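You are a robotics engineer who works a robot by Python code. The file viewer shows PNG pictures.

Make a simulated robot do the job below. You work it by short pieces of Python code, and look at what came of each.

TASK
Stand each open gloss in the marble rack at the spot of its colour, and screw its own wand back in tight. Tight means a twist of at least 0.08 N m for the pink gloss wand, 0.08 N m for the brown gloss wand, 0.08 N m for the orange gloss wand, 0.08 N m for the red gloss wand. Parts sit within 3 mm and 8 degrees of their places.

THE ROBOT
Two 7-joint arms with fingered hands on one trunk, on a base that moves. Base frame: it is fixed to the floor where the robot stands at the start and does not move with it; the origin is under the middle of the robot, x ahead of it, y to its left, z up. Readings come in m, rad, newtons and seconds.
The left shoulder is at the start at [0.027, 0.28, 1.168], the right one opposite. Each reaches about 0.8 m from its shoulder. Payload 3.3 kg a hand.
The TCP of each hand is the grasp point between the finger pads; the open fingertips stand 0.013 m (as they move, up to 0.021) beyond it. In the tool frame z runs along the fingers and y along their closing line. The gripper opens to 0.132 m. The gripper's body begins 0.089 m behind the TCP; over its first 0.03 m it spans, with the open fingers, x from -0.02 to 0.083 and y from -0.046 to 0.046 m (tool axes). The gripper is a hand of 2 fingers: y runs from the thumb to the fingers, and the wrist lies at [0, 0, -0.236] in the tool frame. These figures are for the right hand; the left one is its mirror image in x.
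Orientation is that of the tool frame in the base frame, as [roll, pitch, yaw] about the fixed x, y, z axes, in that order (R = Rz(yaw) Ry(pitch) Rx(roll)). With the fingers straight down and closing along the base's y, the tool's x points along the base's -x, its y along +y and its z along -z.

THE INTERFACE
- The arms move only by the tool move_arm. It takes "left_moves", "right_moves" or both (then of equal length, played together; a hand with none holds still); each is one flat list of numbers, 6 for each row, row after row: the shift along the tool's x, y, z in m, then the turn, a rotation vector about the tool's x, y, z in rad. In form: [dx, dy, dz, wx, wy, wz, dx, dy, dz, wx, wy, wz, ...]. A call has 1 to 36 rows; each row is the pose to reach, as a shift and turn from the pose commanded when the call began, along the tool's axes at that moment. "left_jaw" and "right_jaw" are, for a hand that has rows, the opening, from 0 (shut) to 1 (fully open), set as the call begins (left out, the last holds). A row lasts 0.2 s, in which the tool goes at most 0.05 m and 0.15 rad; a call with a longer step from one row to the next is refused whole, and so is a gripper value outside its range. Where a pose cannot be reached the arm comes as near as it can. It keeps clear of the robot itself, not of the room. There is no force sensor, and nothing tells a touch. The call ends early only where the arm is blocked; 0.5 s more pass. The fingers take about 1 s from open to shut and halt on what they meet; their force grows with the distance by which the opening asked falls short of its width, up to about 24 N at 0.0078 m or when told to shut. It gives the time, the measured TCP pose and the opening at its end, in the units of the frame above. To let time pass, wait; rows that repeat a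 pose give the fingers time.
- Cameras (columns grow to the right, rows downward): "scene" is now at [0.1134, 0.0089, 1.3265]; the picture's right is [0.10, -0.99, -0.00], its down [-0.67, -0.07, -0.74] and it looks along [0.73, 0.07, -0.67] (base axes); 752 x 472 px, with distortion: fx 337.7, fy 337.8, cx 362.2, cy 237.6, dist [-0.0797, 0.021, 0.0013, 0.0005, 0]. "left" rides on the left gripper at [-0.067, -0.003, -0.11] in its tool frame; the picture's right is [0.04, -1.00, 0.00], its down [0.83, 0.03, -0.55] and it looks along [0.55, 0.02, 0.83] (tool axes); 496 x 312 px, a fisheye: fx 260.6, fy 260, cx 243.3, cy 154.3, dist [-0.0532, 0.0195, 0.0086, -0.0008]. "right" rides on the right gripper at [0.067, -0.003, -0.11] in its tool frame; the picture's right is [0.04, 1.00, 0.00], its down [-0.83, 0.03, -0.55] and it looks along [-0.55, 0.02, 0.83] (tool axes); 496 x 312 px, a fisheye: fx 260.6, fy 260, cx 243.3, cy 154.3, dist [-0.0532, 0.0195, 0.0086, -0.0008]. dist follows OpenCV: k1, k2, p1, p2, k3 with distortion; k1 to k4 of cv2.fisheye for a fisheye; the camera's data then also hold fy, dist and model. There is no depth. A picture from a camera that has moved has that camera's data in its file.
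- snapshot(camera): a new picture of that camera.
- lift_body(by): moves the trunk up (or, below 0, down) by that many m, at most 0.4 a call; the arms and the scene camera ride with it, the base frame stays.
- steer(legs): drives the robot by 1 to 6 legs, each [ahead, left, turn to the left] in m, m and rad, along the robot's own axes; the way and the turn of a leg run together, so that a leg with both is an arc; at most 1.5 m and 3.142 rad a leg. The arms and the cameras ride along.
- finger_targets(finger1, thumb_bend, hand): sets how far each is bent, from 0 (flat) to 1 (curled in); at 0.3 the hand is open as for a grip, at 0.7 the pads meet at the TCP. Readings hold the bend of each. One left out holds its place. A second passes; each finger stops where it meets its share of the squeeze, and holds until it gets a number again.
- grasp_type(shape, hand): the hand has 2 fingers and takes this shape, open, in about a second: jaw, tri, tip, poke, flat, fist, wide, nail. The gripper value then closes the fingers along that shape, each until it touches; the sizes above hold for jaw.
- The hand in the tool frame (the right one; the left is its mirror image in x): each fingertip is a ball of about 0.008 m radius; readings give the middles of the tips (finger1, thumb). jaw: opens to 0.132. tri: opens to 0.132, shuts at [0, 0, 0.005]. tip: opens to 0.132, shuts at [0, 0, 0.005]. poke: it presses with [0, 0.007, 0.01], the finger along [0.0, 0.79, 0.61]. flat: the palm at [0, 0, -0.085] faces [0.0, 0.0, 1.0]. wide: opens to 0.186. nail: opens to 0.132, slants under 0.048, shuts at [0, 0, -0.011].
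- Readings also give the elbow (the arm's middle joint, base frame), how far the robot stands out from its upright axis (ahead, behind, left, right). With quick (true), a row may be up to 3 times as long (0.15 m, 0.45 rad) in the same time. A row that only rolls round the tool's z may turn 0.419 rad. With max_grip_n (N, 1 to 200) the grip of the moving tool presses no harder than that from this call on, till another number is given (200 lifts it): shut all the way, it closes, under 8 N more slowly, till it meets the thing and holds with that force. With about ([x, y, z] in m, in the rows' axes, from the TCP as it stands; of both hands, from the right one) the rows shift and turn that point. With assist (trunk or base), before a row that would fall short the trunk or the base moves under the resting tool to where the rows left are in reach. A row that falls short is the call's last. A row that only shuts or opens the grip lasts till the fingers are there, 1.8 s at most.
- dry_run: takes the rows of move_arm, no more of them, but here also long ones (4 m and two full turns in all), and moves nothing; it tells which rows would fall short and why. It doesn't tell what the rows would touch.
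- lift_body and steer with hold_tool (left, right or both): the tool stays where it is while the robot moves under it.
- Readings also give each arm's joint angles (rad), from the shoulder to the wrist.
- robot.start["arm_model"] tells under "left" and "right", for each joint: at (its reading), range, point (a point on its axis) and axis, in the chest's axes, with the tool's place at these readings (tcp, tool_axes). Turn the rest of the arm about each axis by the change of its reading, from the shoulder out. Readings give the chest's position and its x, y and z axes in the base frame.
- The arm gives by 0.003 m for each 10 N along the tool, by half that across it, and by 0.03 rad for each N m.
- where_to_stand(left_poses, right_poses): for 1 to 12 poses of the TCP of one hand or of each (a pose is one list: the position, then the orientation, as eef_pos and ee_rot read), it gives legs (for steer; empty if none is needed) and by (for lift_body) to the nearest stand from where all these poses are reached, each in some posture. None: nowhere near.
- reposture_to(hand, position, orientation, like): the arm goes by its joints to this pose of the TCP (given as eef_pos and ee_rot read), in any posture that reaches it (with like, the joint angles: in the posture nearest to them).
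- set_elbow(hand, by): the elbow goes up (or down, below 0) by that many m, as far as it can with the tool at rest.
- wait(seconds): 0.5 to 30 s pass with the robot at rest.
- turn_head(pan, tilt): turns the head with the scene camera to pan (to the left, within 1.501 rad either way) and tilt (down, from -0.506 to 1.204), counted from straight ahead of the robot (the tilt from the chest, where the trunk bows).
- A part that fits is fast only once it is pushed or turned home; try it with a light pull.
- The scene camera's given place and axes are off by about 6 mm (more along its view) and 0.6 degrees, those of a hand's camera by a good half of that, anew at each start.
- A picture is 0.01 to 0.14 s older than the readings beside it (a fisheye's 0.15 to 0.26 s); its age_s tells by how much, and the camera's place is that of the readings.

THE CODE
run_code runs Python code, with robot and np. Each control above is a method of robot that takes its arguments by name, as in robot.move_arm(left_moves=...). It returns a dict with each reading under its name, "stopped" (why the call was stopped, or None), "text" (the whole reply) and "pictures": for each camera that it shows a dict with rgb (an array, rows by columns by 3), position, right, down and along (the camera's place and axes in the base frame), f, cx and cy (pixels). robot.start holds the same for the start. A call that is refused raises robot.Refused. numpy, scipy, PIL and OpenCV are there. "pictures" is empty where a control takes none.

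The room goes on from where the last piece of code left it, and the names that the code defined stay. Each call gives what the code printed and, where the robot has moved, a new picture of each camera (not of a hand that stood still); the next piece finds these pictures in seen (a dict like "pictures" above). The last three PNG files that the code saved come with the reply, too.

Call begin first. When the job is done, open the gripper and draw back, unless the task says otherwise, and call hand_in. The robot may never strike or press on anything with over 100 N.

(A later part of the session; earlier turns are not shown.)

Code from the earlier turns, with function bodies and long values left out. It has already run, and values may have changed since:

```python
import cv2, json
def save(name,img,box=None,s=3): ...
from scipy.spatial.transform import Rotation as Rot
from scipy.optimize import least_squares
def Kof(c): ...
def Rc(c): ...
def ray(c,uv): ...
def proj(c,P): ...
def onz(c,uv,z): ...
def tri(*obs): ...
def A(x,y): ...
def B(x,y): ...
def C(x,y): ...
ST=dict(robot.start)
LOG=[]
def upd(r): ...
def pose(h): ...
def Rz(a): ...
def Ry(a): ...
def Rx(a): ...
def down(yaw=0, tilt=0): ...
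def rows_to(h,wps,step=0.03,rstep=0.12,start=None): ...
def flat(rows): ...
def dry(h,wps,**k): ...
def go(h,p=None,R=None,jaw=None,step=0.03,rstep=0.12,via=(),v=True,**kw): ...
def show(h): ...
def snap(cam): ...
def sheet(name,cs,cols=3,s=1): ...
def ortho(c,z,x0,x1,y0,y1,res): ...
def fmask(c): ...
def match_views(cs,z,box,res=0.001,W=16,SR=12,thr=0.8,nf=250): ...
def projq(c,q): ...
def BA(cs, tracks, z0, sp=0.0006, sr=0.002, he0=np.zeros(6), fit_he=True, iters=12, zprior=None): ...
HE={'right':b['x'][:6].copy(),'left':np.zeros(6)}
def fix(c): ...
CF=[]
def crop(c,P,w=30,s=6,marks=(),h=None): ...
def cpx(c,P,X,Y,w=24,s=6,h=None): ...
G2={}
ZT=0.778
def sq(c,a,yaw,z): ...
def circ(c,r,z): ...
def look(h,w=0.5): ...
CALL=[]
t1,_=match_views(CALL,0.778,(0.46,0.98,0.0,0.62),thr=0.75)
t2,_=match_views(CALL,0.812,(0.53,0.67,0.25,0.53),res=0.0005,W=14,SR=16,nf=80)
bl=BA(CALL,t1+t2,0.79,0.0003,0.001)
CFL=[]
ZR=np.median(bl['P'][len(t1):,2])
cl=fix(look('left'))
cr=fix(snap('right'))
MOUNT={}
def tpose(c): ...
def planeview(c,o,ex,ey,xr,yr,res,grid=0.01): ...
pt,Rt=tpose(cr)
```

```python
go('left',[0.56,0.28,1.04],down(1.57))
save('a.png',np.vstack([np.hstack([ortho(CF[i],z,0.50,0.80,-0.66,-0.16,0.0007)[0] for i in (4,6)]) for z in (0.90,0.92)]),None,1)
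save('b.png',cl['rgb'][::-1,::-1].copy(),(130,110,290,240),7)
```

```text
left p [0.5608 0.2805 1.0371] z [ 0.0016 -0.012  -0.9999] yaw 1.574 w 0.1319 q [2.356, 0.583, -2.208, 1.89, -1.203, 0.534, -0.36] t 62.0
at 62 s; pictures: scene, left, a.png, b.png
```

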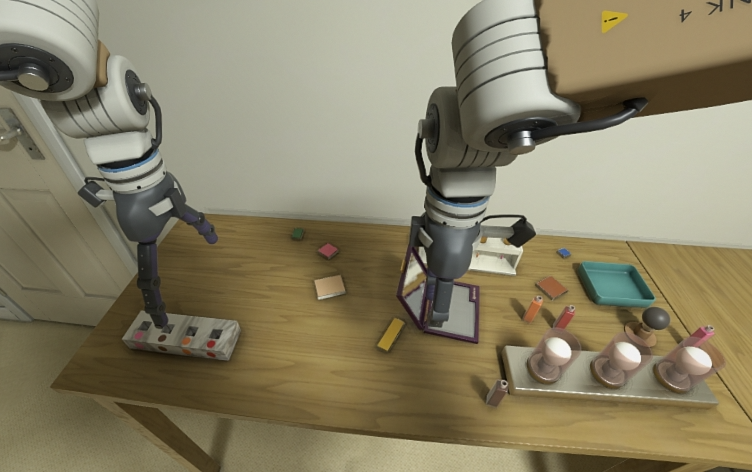

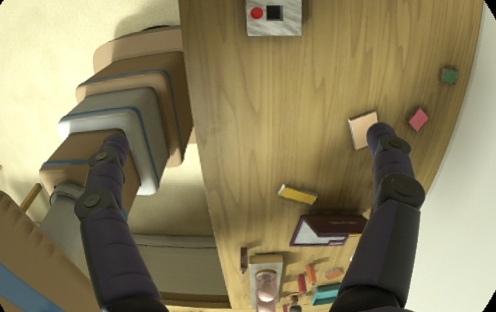

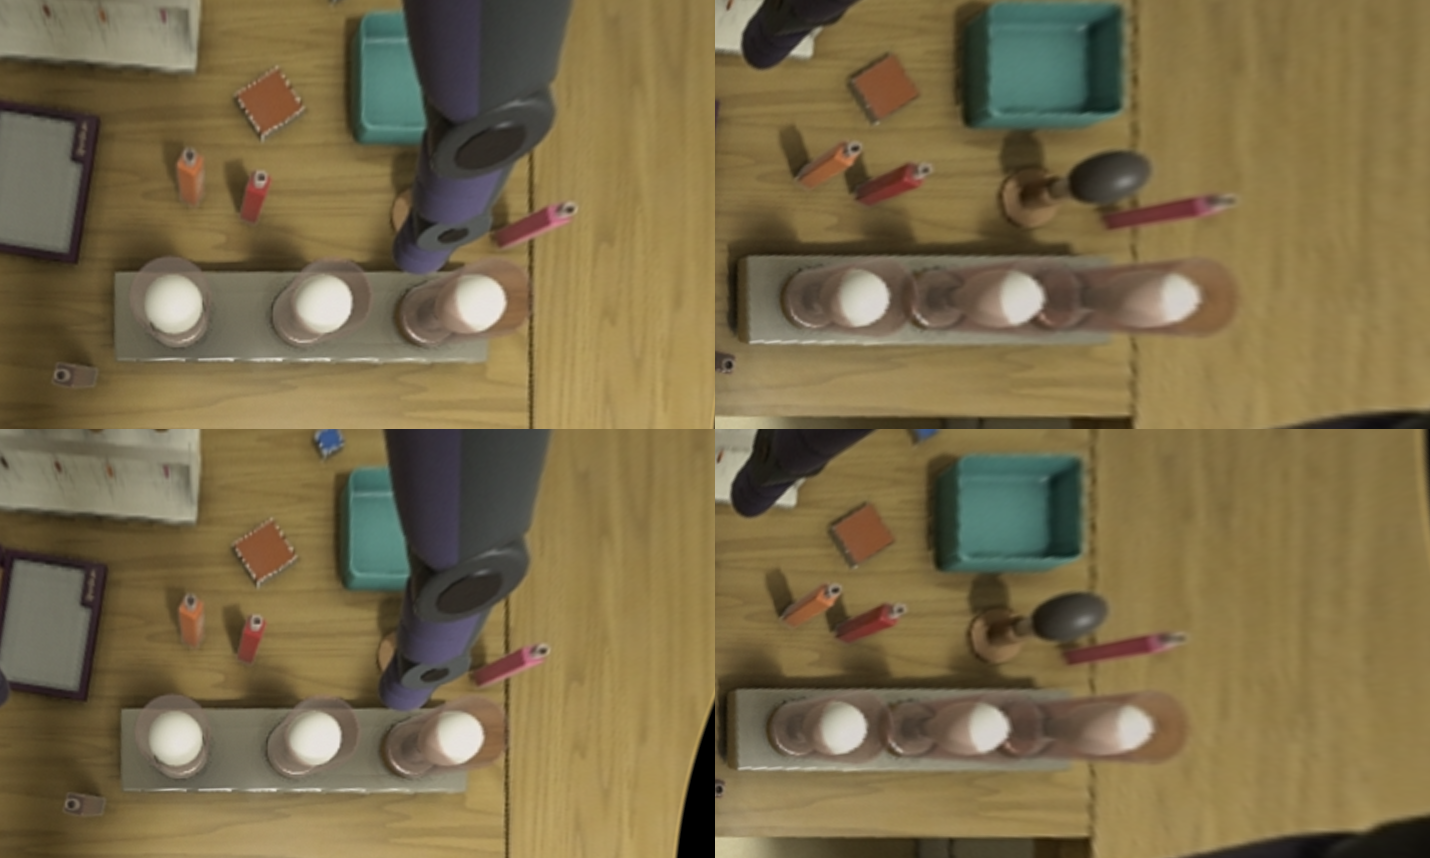

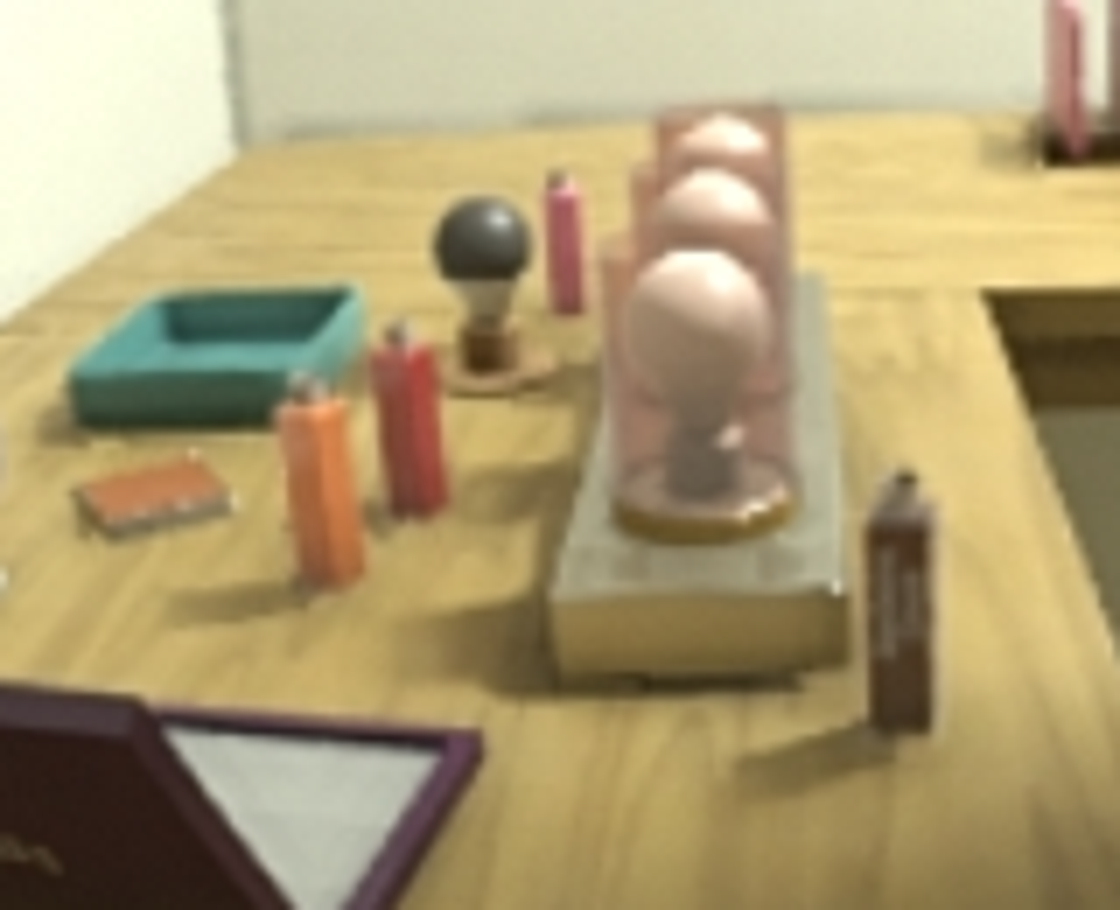

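```python
c1=fix(snap('left')); c2=cr
def colbox(hw,z,x0=0.18): return sq([x0,0],2*hw,0,z)
def draw(c,polys,s=2.5):
    im=cv2.resize(c['rgb'],None,fx=s,fy=s,interpolation=cv2.INTER_CUBIC)
    for Pl in polys:
        Pl=np.array(Pl); Q=np.vstack([np.linspace(Pl[i],Pl[i+1],12) for i in range(len(Pl)-1)]) if len(Pl)>1 else Pl
        q=(np.atleast_2d(proj(c,Q))+0.5)*s-0.5; cv2.polylines(im,[(q*16).astype(np.int32)],False,(0,255,255),1,cv2.LINE_AA,4)
    return im
save('a.png',draw(c2,[],3),None,1); save('b.png',draw(CFL[2],[],3),None,1); save('c.png',draw(c1,[],3),None,1)
```

```text
at 62 s; pictures: a.png, b.png, c.png
```

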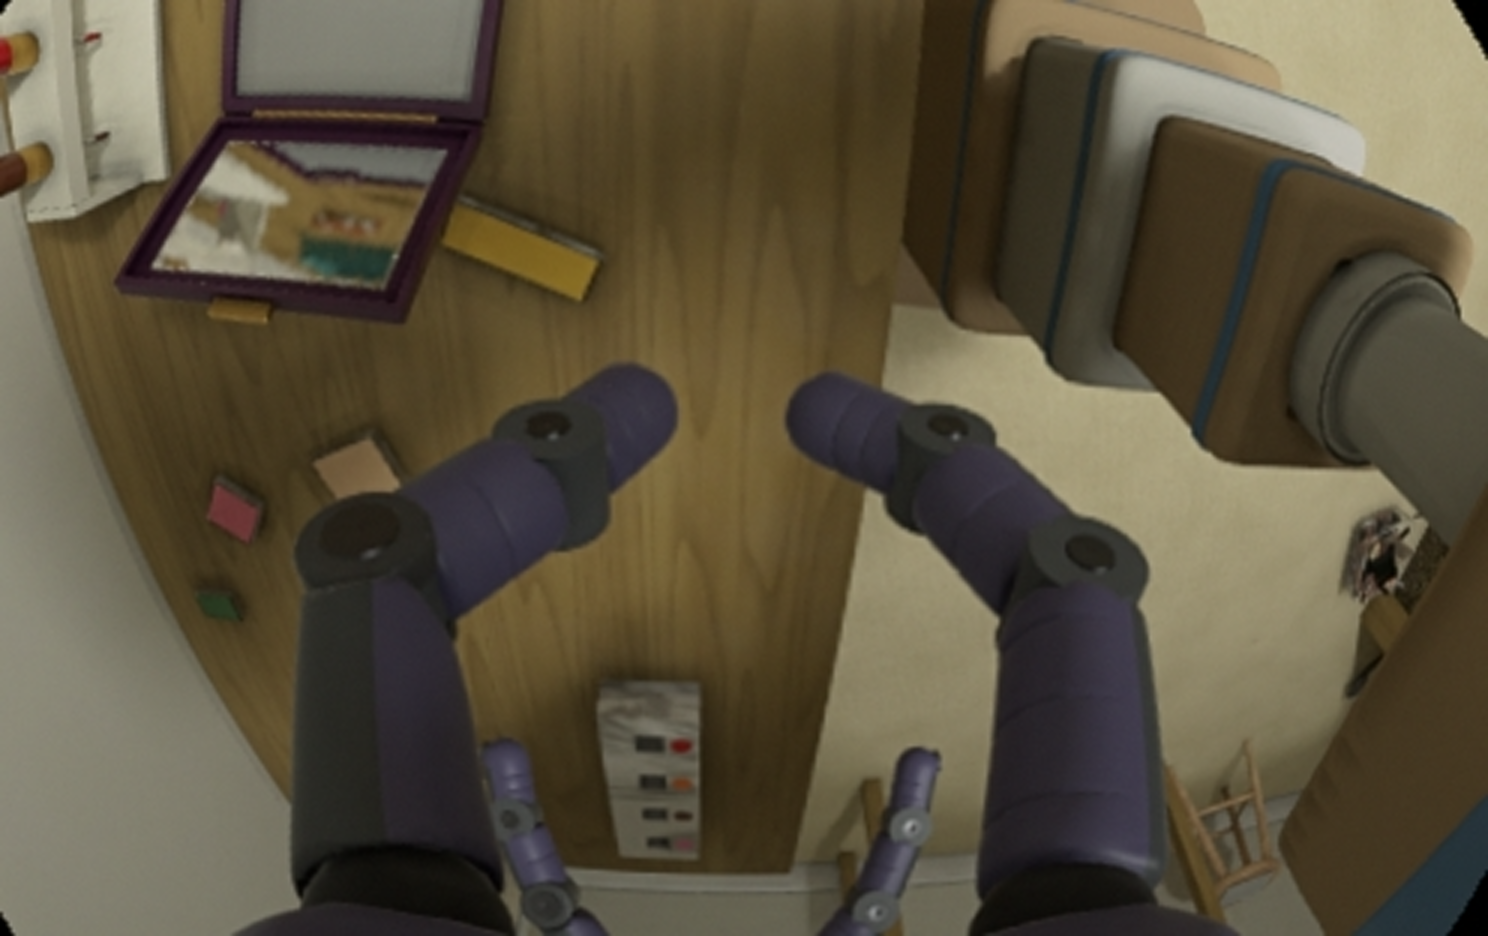

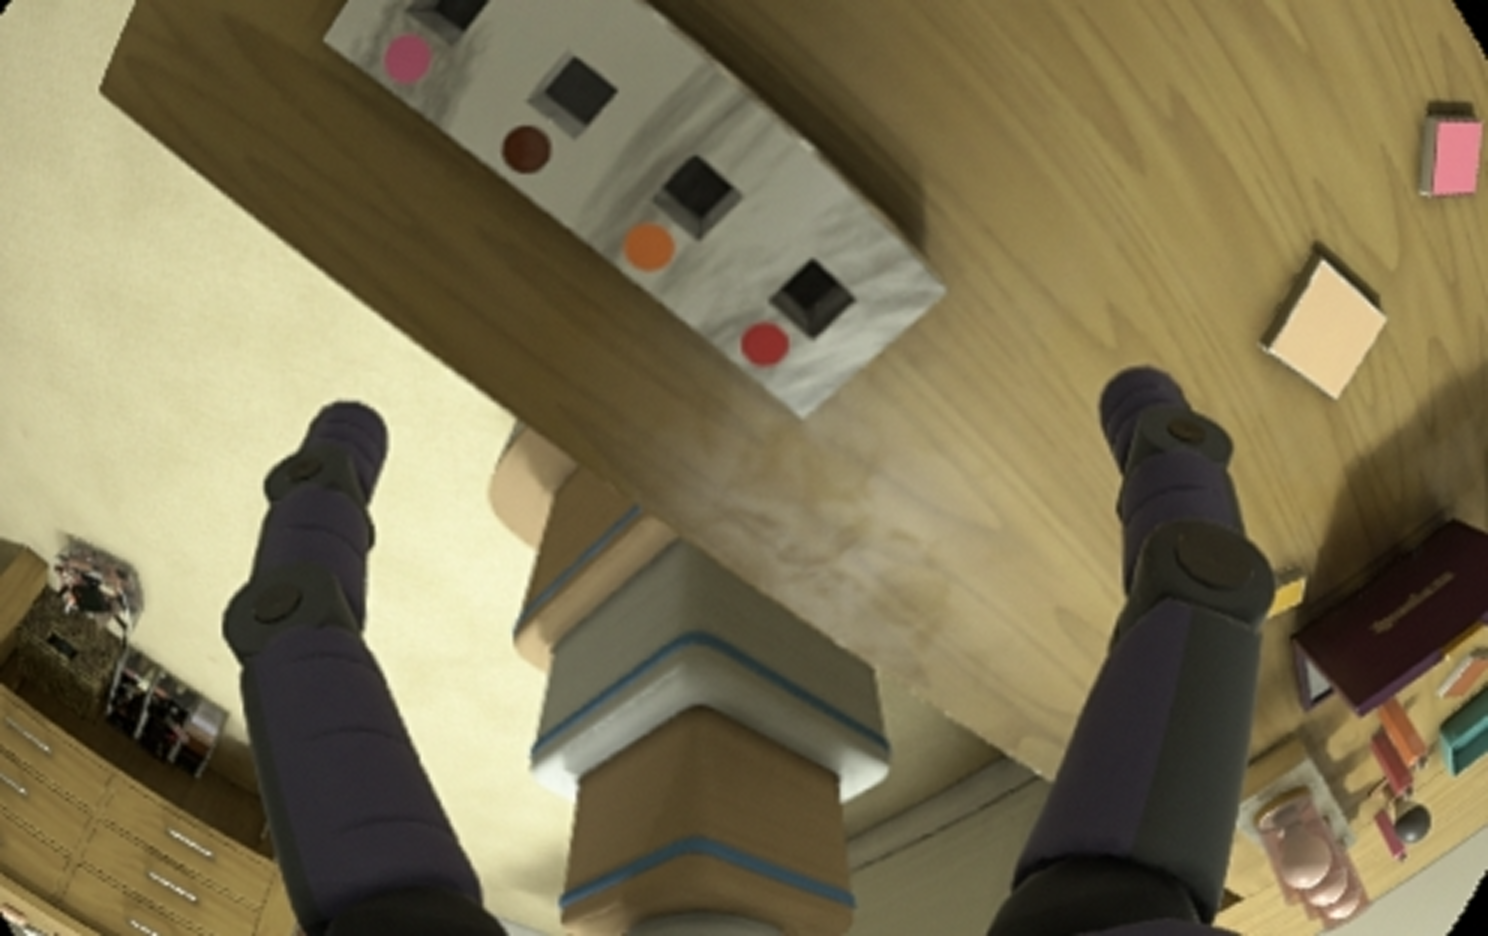

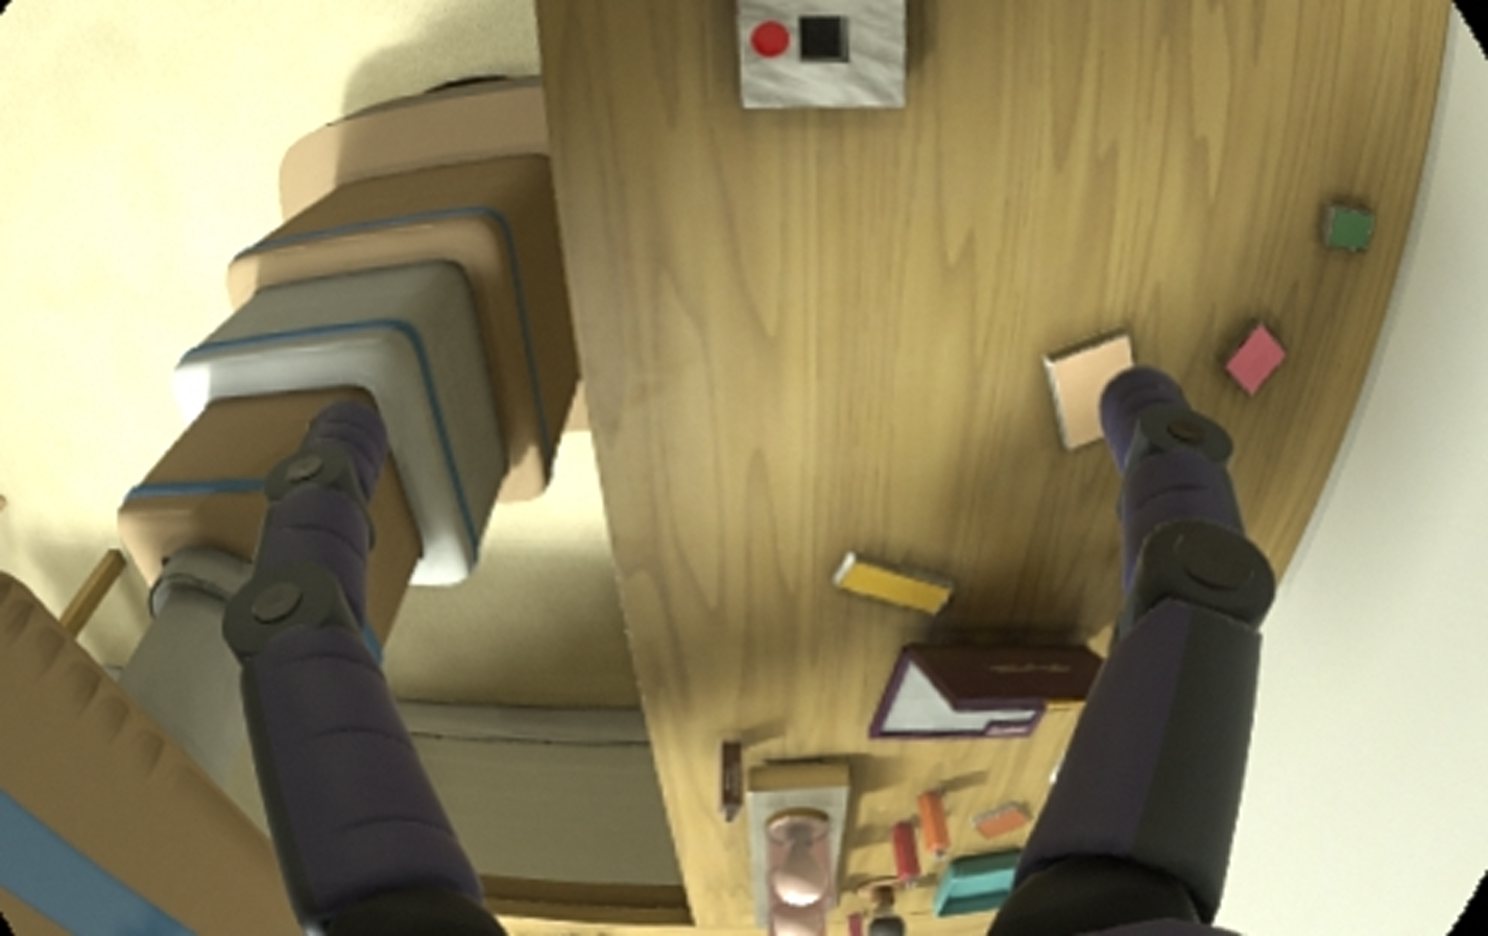

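```python
print('seg2 FL',tri((c2,C(1050,358)),(CFL[2],C(693,637)),(c1,C(408,328))))
print('seg3 FL',tri((c2,C(1199,432)),(CFL[2],C(693,845))))
print('seg1 FL',tri((c2,C(948,305)),(c1,C(498,217))))
print('seg2 FR',tri((c2,C(1107,56)),(CFL[2],C(887,752)),(c1,C(474,565))))
print('seg3 FR',tri((c2,C(1275,170)),(CFL[2],C(852,905))))
print('edge',onz(c1,C(540,0),ZT),onz(c1,C(600,480),ZT),onz(c1,C(690,920),ZT),onz(c2,C(890,305),ZT),onz(CFL[2],C(101,91),ZT))
```

```text
seg2 FL (array([0.2957, 0.1231, 0.6135]), [array([0.6, 0.7]), array([-0.5, -1.5]), array([0.2, 1.6])])
seg3 FL (array([0.2632, 0.0858, 0.7817]), [array([0.3, 0.3]), array([ 0.2, -0.3])])
seg1 FL (array([0.3261, 0.1584, 0.4208]), [array([0.4, 0.1]), array([ 0.4, -0.1])])
seg2 FR (array([ 0.2976, -0.12  ,  0.6194]), [array([-0.2,  0.3]), array([-0.6, -0.8]), array([0.1, 1.3])])
seg3 FR (array([ 0.2669, -0.0833,  0.7868]), [array([-0.1, -0.1]), array([-0.1,  0.1])])
edge [0.4742 0.359  0.778 ] [0.4733 0.0895 0.778 ] [ 0.4704 -0.5768  0.778 ] [0.4744 0.0225 0.778 ] [0.4743 0.6138 0.778 ]
at 62 s; pictures: none, as the robot has not moved
```

```python
def yawof(R): return np.arctan2(-R[0,1],R[1,1])
def rel(h,dp=(0,0,0),dw=(0,0,0),R0=None,step=0.01,rstep=0.1,jaw=None,hold=0,**kw):
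    # shift / turn given in base axes, relative to the commanded pose
    R0=pose(h)[1] if R0 is None else R0
    dp=R0.T@np.array(dp,float); dw=R0.T@np.array(dw,float)
    n=max(1,int(np.ceil(max(np.linalg.norm(dp)/step,np.linalg.norm(dw)/rstep)-1e-9)))
    rows=[list(dp*i/n)+list(dw*i/n) for i in range(1,n+1)]; rows+= [rows[-1]]*hold
    a={h+'_moves':flat(rows)}
    if jaw is not None: a[h+'_jaw']=jaw
    return upd(robot.move_arm(**a,**kw))
def fine(h,p,R,it=3,tol=0.0005,rtol=0.003,step=0.01,v=True):
    for i in range(it+1):
        c=look(h); pt,Rt=tpose(c); dp=np.array(p)-pt; dw=Rot.from_matrix(R@Rt.T).as_rotvec()
        if v: print(' fine',dp*1000,dw*1000)
        if (np.linalg.norm(dp)<tol and np.linalg.norm(dw)<rtol) or i==it: break
        rel(h,dp,dw,Rt,step=step)
    return fix(c)
def jaw(h,w,n=None,hold=1):
    kw={} if n is None else {'max_grip_n':n}
    r=upd(robot.move_arm(**{h+'_moves':[0.]*6*hold,h+'_jaw':min(1,w/0.132)},**kw)); print('width',ST[h+'_gripper_width'],ST[h+'_fingertips']); return r
g=G2['brown']; yb=np.radians(-13)
go('right',[g[0],g[1],0.96],down(yb),jaw=0.04/0.132); v1=fix(look('right'))
go('right',[g[0],g[1],0.91],down(yb)); v2=fix(look('right'))
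v3=fine('right',[g[0],g[1],0.88],down(yb))
def boxmarks(g,yaw,a=0.018,zb=ZT,hb=0.065,hn=0.075,rn=0.0057):
    t=sq(g,a,yaw,zb+hb);b_=sq(g,a,yaw,zb)
    return [t,b_]+[np.array([t[i],b_[i]]) for i in range(4)]+[circ(g,rn,zb+hn)]
sheet('a.png',[crop(c,g-[0,0,0.03],40,6,m,h=55) for m in ([],boxmarks(g,yb)) for c in (v1,v2,v3)],3)
```

```text
right p [ 0.541  -0.1888  0.9624] z [ 0.0021  0.0001 -1.    ] yaw -0.224 w 0.0409 q [2.138, 0.358, -2.131, 1.969, -1.056, 0.335, 1.778] t 65.9
right p [ 0.5372 -0.185   0.9087] z [ 0.0016 -0.002  -1.    ] yaw -0.223 w 0.0407 q [1.997, 0.328, -2.168, 1.948, -1.014, 0.194, 1.78] t 67.3
 fine [  0.5629   0.7801 -29.1691] [-0.5735  1.0703 -5.3105]
 fine [-2.536  -0.3554  1.2218] [ 0.4781 -0.502   4.4304]
 fine [ 1.4733 -0.4888  0.1507] [ 1.0067 -2.5441 -4.4803]
 fine [ 0.3429 -1.1353 -1.6894] [0.8861 7.0652 5.5277]
at 72 s; pictures: scene, right, a.png
```

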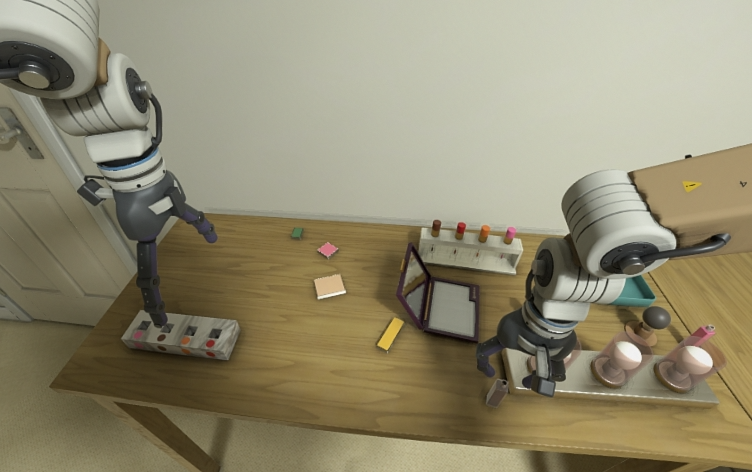

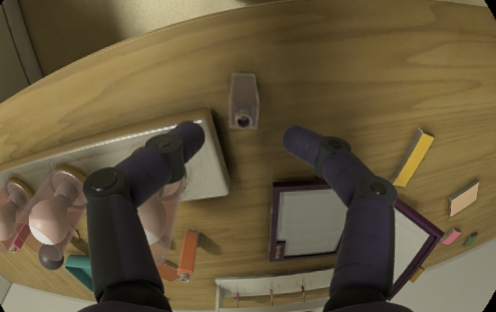

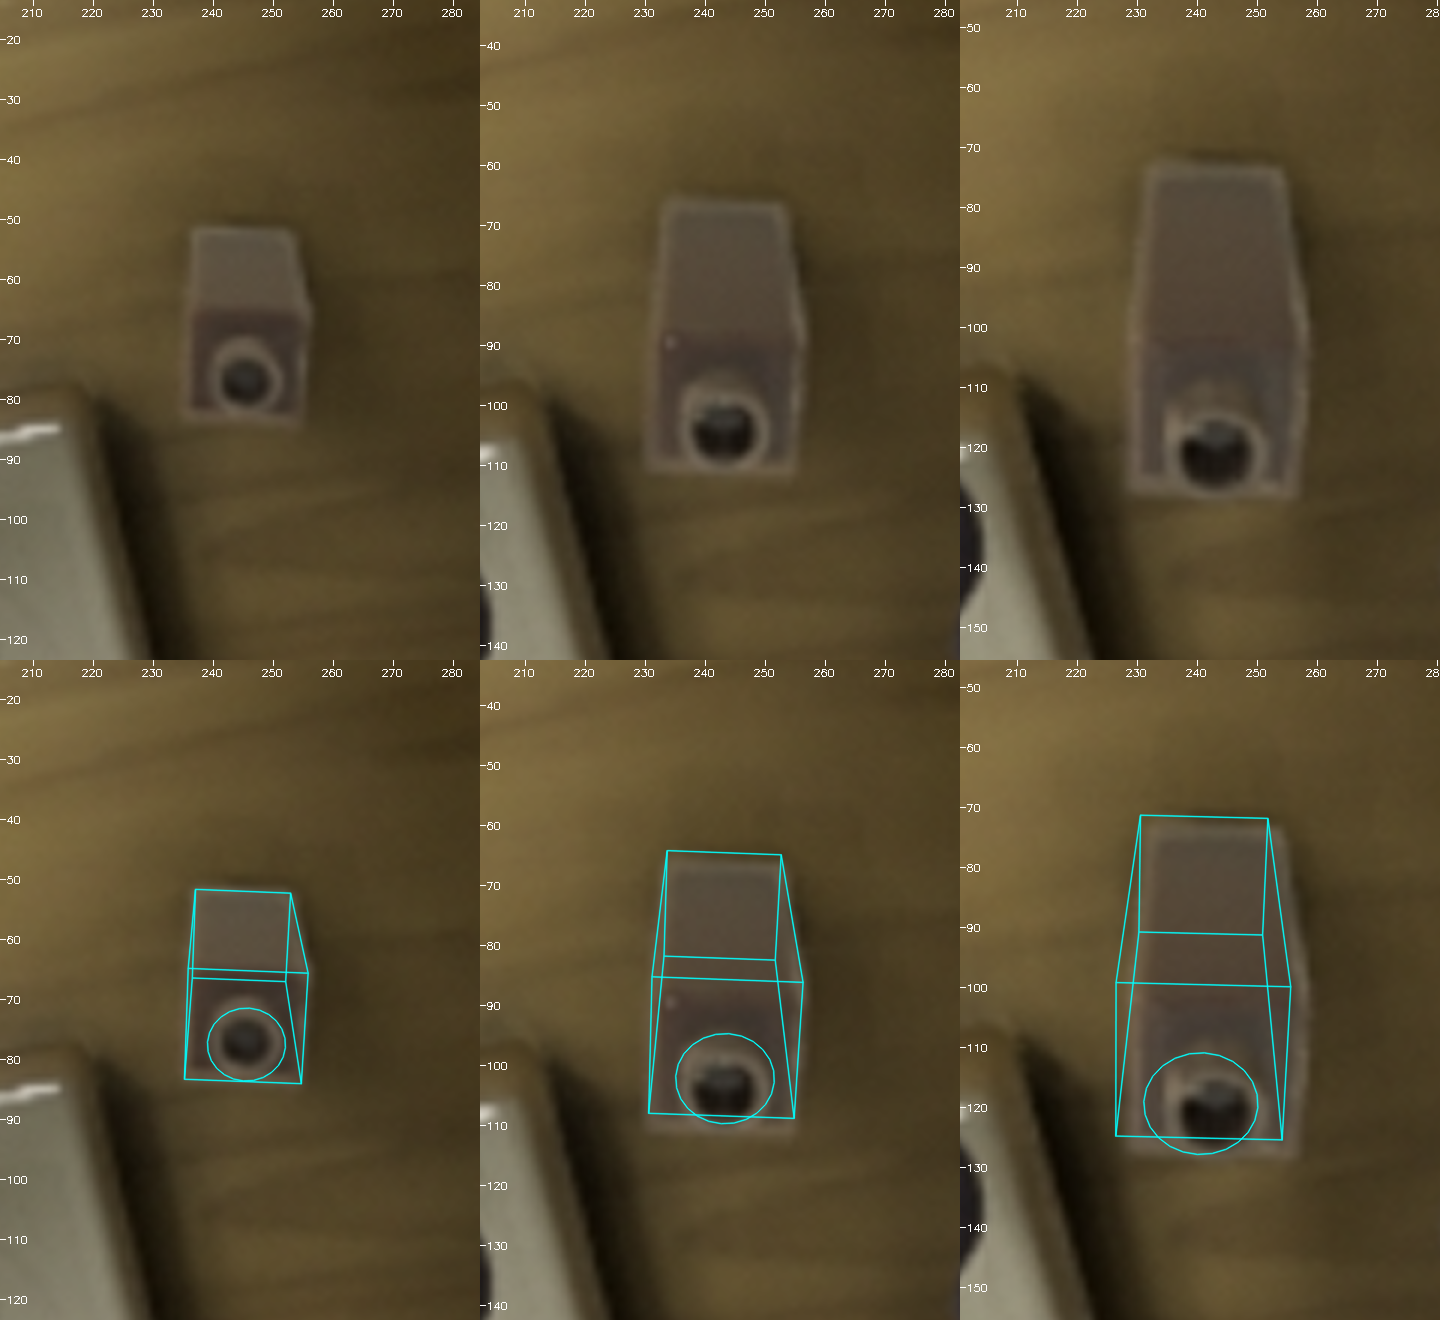

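```python
def setpose(c,p_,R_):
    d=dict(c); d['position']=np.array(p_); d['right'],d['down'],d['along']=R_.T; return d
def pnp(c,P,uv,sp=0.003,sr=0.01,fs=0.3):
    p0=np.array(c['position']);R0=Rc(c)
    def f(x):
        R=R0@Rot.from_rotvec(x[3:]).as_matrix(); return np.concatenate([(projq(c,(P-p0-x[:3])@R)-uv).ravel(),x[:3]/sp*0.3,x[3:]/sr*0.3])
    s=least_squares(f,np.zeros(6),loss='soft_l1',f_scale=fs,x_scale=0.001)
    e=np.linalg.norm(s.fun[:-6].reshape(-1,2),axis=1)
    return setpose(c,p0+s.x[:3],R0@Rot.from_rotvec(s.x[3:]).as_matrix()),e
cs=[fix(c) for c in LOG[-4:]]
print([c['id'] for c in cs])
m=np.zeros((312,496),np.uint8); m[5:290,5:490]=255
cv2.fillPoly(m,[np.array([[170,110],[215,110],[210,160],[160,205],[175,312],[75,312],[75,175]]),np.array([[275,115],[330,120],[405,175],[410,312],[320,312],[335,205],[275,150]])],0)
ref=cs[1]; g0=cv2.cvtColor(ref['rgb'],cv2.COLOR_RGB2GRAY)
pts=cv2.goodFeaturesToTrack(g0,400,0.003,6,mask=m)
Pw=np.array([onz(ref,q,ZT) for q in pts[:,0]])
ok=(Pw[:,0]>0.48)&(Pw[:,0]<0.99)&(Pw[:,1]>-0.64)&(Pw[:,1]<0.6)&~((Pw[:,1]<-0.2)&(Pw[:,0]>0.54))&~((Pw[:,0]>0.72)&(Pw[:,1]<0.1))
print(ok.sum())
for c in cs[1:]:
    p1,st,_=cv2.calcOpticalFlowPyrLK(g0,cv2.cvtColor(c['rgb'],cv2.COLOR_RGB2GRAY),pts,None,winSize=(15,15),maxLevel=2)
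    k=ok&(st[:,0]==1)
    d,e=pnp(c,Pw[k],p1[k,0]); 
    def tp_(d):
        t,M=MOUNT['right']; R=Rc(d)@M.T; return d['position']-R@t,R
    a,Ra=tp_(ref); b_,Rb=tp_(d); b2,Rb2=tp_(c)
    print('vis',(b_-a)*1000,Rot.from_matrix(Rb@Ra.T).as_rotvec()*1000,'| cam read',(b2-a)*1000,Rot.from_matrix(Rb2@Ra.T).as_rotvec()*1000,'| tcp read',(c['tcp'][0]-ref['tcp'][0])*1000,np.median(e))
```

```text
[28, 29, 30, 31]
108
vis [-0.  0. -0.] [-0. -0. -0.] | cam read [0. 0. 0.] [0. 0. 0.] | tcp read [0. 0. 0.] 2.872859620322061e-06
vis [-3.6758  0.6831  4.524 ] [-5.4913  4.0202  6.5425] | cam read [-4.0065  0.133   1.0714] [-0.5218  2.0454  8.9103] | tcp read [-3.3  0.6  0.3] 1.0018644451888359
vis [-3.0287  0.4596  4.9649] [-8.168  -8.9289 -1.8563] | cam read [-2.8877  0.7805  2.9104] [-0.425  -7.5666 -1.0954] | tcp read [-2.3  0.2  2.7] 1.6752442824100477
at 72 s; pictures: none, as the robot has not moved
```

```python
def hp(rgb,s1=0.7,s2=4):
    g=np.log(cv2.cvtColor(rgb,cv2.COLOR_RGB2GRAY).astype(np.float32)+10); g=cv2.GaussianBlur(g,(0,0),s1)-cv2.GaussianBlur(g,(0,0),s2)
    return np.clip(128+g*600,0,255).astype(np.uint8)
me=cv2.erode(m,np.ones((15,15),np.uint8))
g0=hp(ref['rgb']); pts=cv2.goodFeaturesToTrack(g0,300,0.02,6,mask=me,blockSize=7)
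vis=ref['rgb'].copy(); vis=cv2.resize(vis,None,fx=3,fy=3)
for c,col in zip(cs[2:],[(255,0,0),(0,255,0)]):
    p1,st,_=cv2.calcOpticalFlowPyrLK(g0,hp(c['rgb']),pts,None,winSize=(15,15),maxLevel=2)
    for a,b_ in zip(pts[:,0],p1[:,0]):
        cv2.line(vis,tuple((a*3).astype(int)),tuple((a*3+(b_-a)*3).astype(int)),col,1)
save('a.png',vis,None,1); save('b.png',g0,None,3)
```

```text
at 72 s; pictures: a.png, b.png
```

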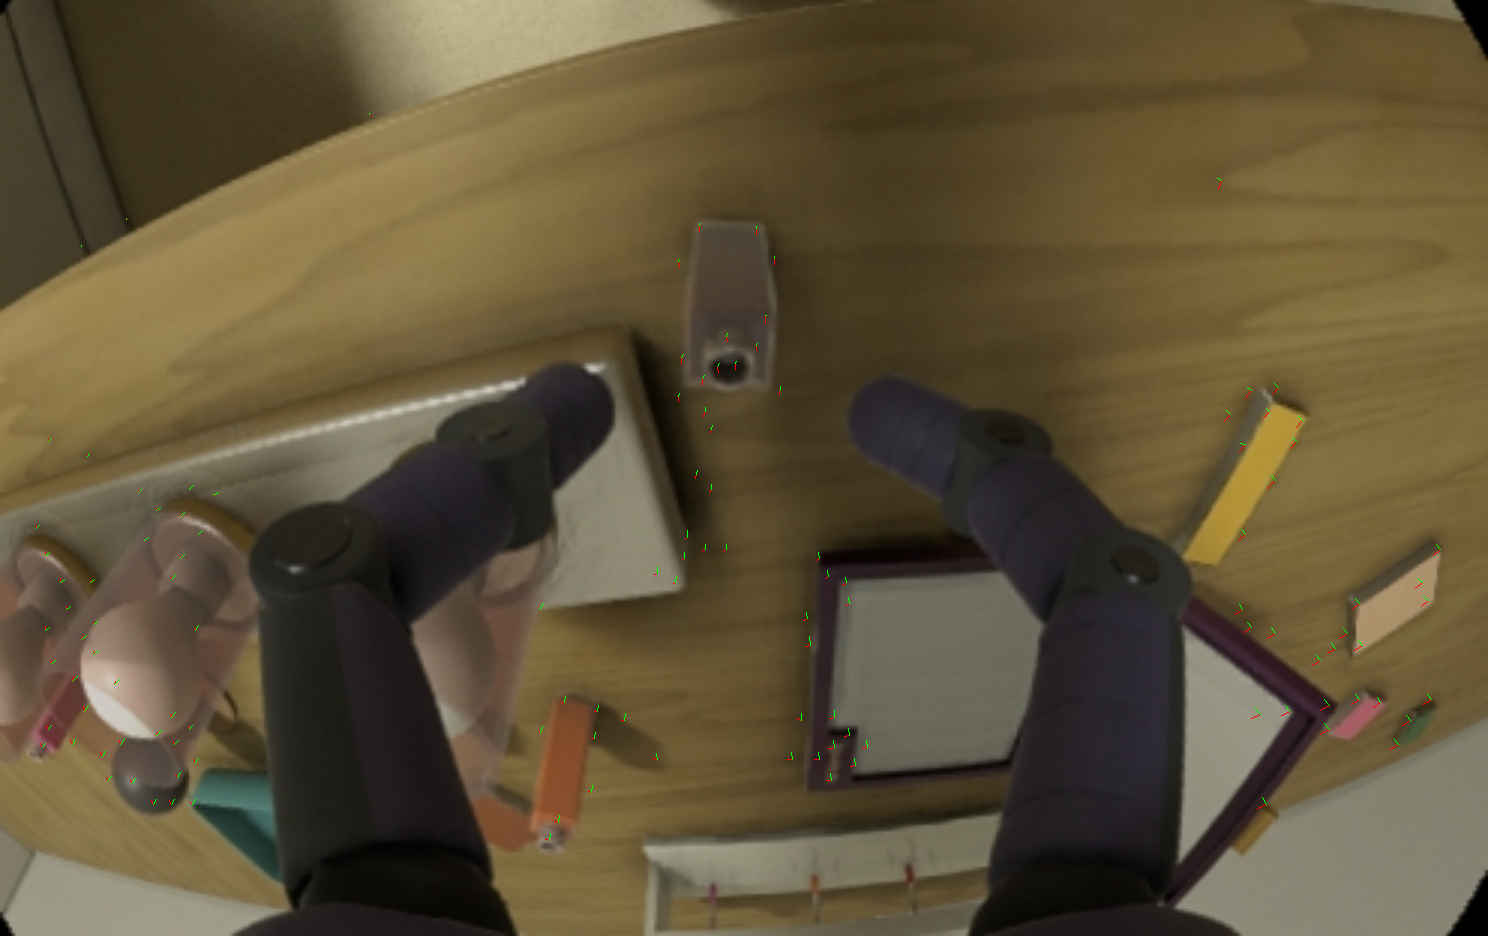

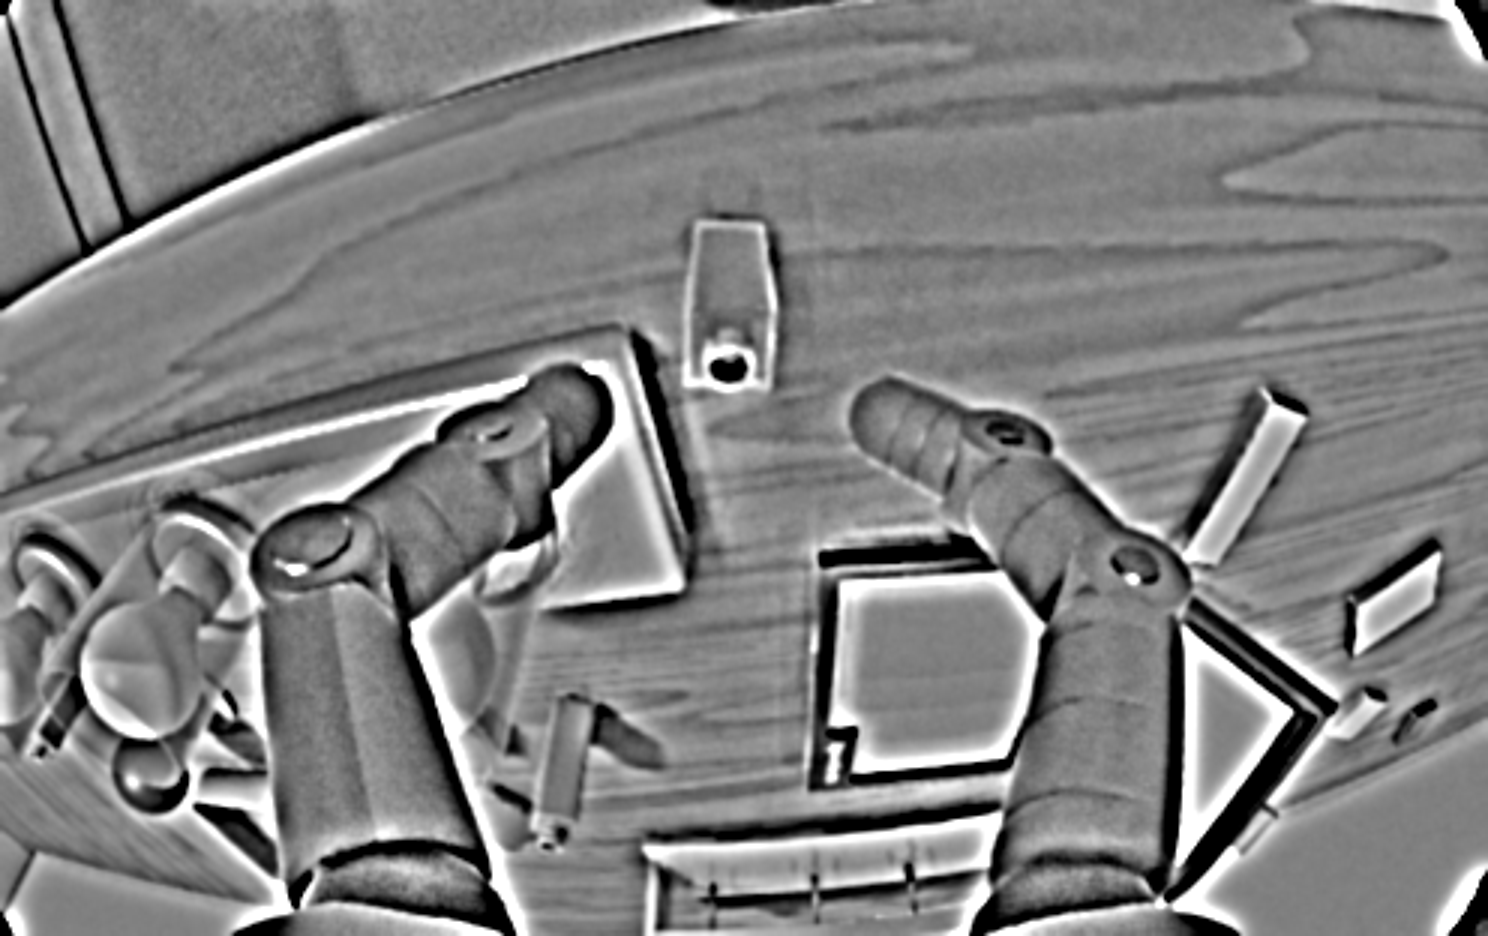

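```python
def tpc(d):
    # tool pose from a corrected camera
    t,M=MOUNT[d['cam']]; he=HE[d['cam']]; R=Rc(d)@Rot.from_rotvec(he[3:]).as_matrix().T; p_=d['position']-R@he[:3]; R=R@M.T; return p_-R@t,R
def vismove(ref,c,mask,zf):
    g0=hp(ref['rgb']); pts=cv2.goodFeaturesToTrack(g0,400,0.01,6,mask=mask,blockSize=7)
    p1,st,_=cv2.calcOpticalFlowPyrLK(g0,hp(c['rgb']),pts,None,winSize=(15,15),maxLevel=2)
    Pw=np.array([onz(ref,q,ZT) for q in pts[:,0]]); k=(st[:,0]==1)&zf(Pw)
    d,e=pnp(c,Pw[k],p1[k,0]); a,Ra=tpc(ref); b_,Rb=tpc(d); b2,Rb2=tpc(c)
    print('vis',(b_-a)*1000,Rot.from_matrix(Rb@Ra.T).as_rotvec()*1000,'| cam read',(b2-a)*1000,Rot.from_matrix(Rb2@Ra.T).as_rotvec()*1000,k.sum(),np.median(e).round(2))
zf=lambda Pw:(Pw[:,0]>0.48)&(Pw[:,0]<0.99)&(Pw[:,1]>-0.3)&(Pw[:,1]<0.6)&~((Pw[:,1]<-0.24)&(Pw[:,0]>0.54))&~((Pw[:,0]>0.8)&(Pw[:,1]<0.05))&~((abs(Pw[:,1]+0.185)<0.02)&(abs(Pw[:,0]-0.55)<0.04))
vismove(cs[1],cs[2],me,zf); print('cmd [-2.536  -0.3554  1.2218] [ 0.4781 -0.502   4.4304]')
vismove(cs[2],cs[3],me,zf); print('cmd [ 1.4733 -0.4888  0.1507] [ 1.0067 -2.5441 -4.4803]')
prev=fix(look('right'))
for dp in [(0.001,0,0),(0.001,0,0),(-0.002,0,0),(0,0.001,0),(0,0.001,0),(0,-0.002,0),(0,0,0),(0,0,0.002),(0,0,-0.002)]:
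    rel('right',dp); c=fix(look('right')); print('cmd',dp); vismove(prev,c,me,zf); prev=c
```

```text
vis [-2.7393  0.3812  1.6035] [-1.1378 -0.9007  8.8995] | cam read [-4.0094  0.1333  1.0712] [-0.5218  2.0454  8.9103] 72 0.21
cmd [-2.536  -0.3554  1.2218] [ 0.4781 -0.502   4.4304]
vis [ 1.3045 -0.4284  0.6938] [-0.1668 -8.4058 -8.7561] | cam read [1.1305 0.6466 1.8401] [  0.1294  -9.6141 -10.0033] 69 0.19
cmd [ 1.4733 -0.4888  0.1507] [ 1.0067 -2.5441 -4.4803]
cmd (0.001, 0, 0)
vis [ 1.1043  0.5671 -0.3814] [-0.2115 -0.5585 -0.1044] | cam read [ 1.6641  0.3319 -0.5744] [-1.2871  1.3682  1.0989] 69 0.16
cmd (0.001, 0, 0)
vis [ 0.0845 -0.0616 -0.0519] [ 0.4197  0.1998 -0.3007] | cam read [ 0.1005 -0.0064  0.0011] [ 0.0558 -0.0281 -0.1875] 68 0.07
cmd (-0.002, 0, 0)
vis [-1.3892 -0.2809  0.2962] [0.0722 0.2788 0.7249] | cam read [-2.6874 -1.6682  0.9012] [ 0.8595 -1.6789  2.0404] 65 0.17
cmd (0, 0.001, 0)
vis [ 0.1523  0.3558 -0.3487] [0.4686 0.2587 0.0654] | cam read [ 0.1937  0.4043 -0.2044] [-0.0202  0.0687  0.0976] 66 0.14
cmd (0, 0.001, 0)
vis [0.4059 1.0795 0.4695] [ 0.5907 -0.6597  1.0413] | cam read [ 0.39    1.0667 -0.2117] [ 0.2352  1.6156 -2.3698] 67 0.19
cmd (0, -0.002, 0)
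vis [ 0.2139 -1.4018 -0.072 ] [-1.4031 -0.4059 -1.8369] | cam read [ 0.9767 -0.9909  0.6456] [-0.2155 -0.6354  0.4891] 73 0.25
cmd (0, 0, 0)
vis [-0.075   0.1441  0.1403] [-0.6596 -0.0305  0.1356] | cam read [-0.0023 -0.0023 -0.0011] [-0.1049  0.0374  0.1384] 62 0.08
cmd (0, 0, 0.002)
vis [0.1125 0.2536 1.7517] [ 0.587  -1.0534  0.5035] | cam read [ 0.5923 -0.5981  1.3735] [ 1.044   1.6758 -1.6891] 67 0.19
cmd (0, 0, -0.002)
vis [ 0.1549 -0.416  -2.1057] [-1.1395  1.7433 -0.9645] | cam read [-0.4129  0.6831 -1.8206] [ 1.5906 -1.501   1.6044] 74 0.23
at 81 s; pictures: scene
```

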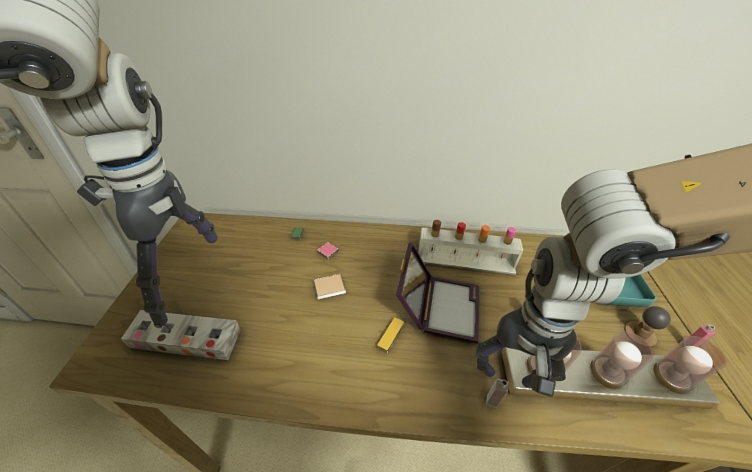

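```python
g=G2['brown']+[0.0005,0,0]
def moveto(h,p,R,step=0.01,**k):
    c=look(h); pt,Rt=tpose(c); return rel(h,np.array(p)-pt,Rot.from_matrix(R@Rt.T).as_rotvec(),Rt,step=step,**k)
moveto('right',[g[0],g[1],0.855],down(yb)); v4=fix(look('right'))
def toolview(c,z,w=0.03,res=0.000125,grid=0.005):
    # plane at tool z ; picture: right = tool +y, down = tool -x  (like the right camera's picture)
    pt,Rt=tpc(c); s=1 if c['cam']=='right' else -1
    return planeview(c,pt+Rt[:,2]*z,s*Rt[:,1],-s*Rt[:,0],(-w,w),(-w,w),res,grid)
pt,Rt=tpc(v4); print(pt)
sheet('a.png',[toolview(v4,pt[2]-z) for z in (0.853,0.843,ZT)],3)
```

```text
[ 0.5377 -0.1862  0.855 ]
at 83 s; pictures: scene, right, a.png
```

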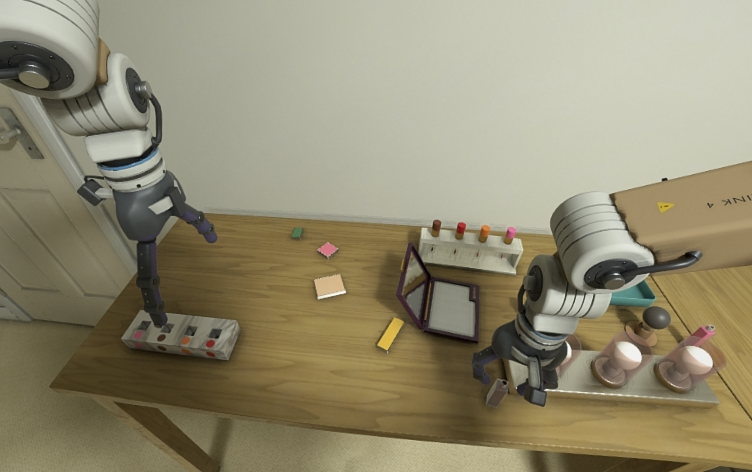

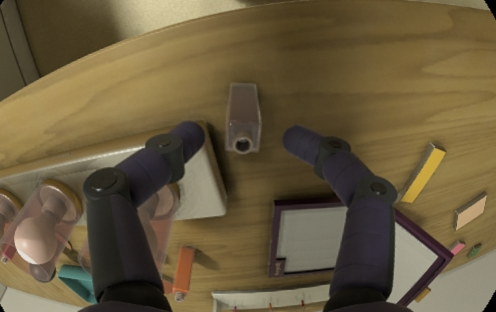

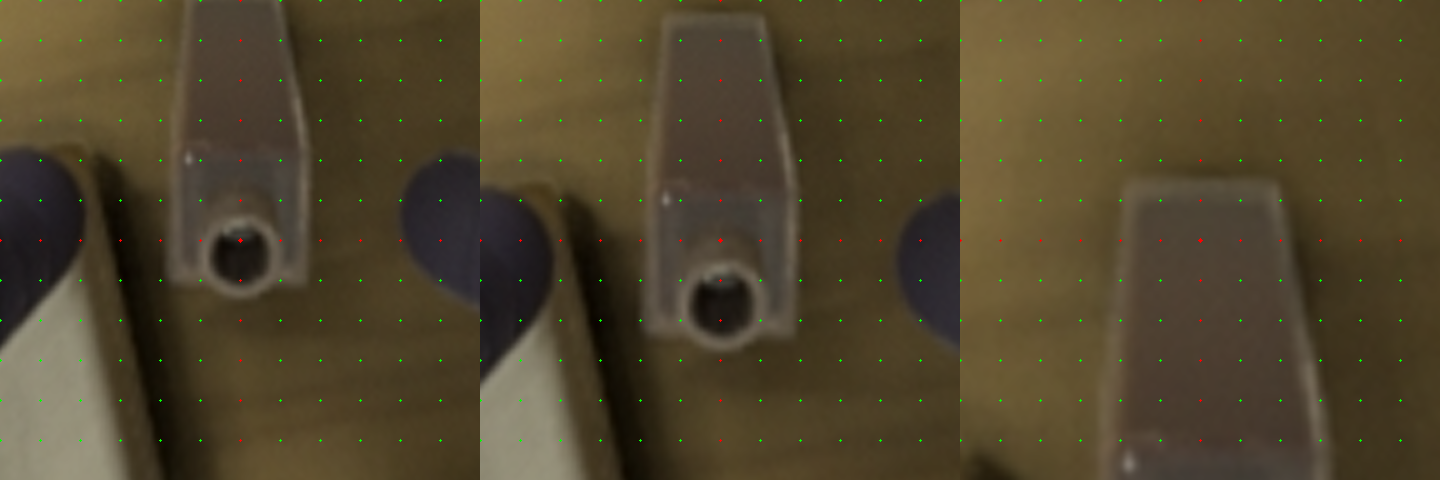

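```python
rel('right',Rt@np.array([-0.0022,0,0.017]),R0=Rt,step=0.006); v5=fix(look('right')); pt,Rt=tpc(v5); print(pt,Rt[:,2])
sheet('a.png',[toolview(v5,pt[2]-z) for z in (0.853,0.843,ZT)],3)
```

```text
[ 0.5404 -0.1862  0.8383] [ 0.0031 -0.0022 -1.    ]
at 84 s; pictures: scene, right, a.png
```

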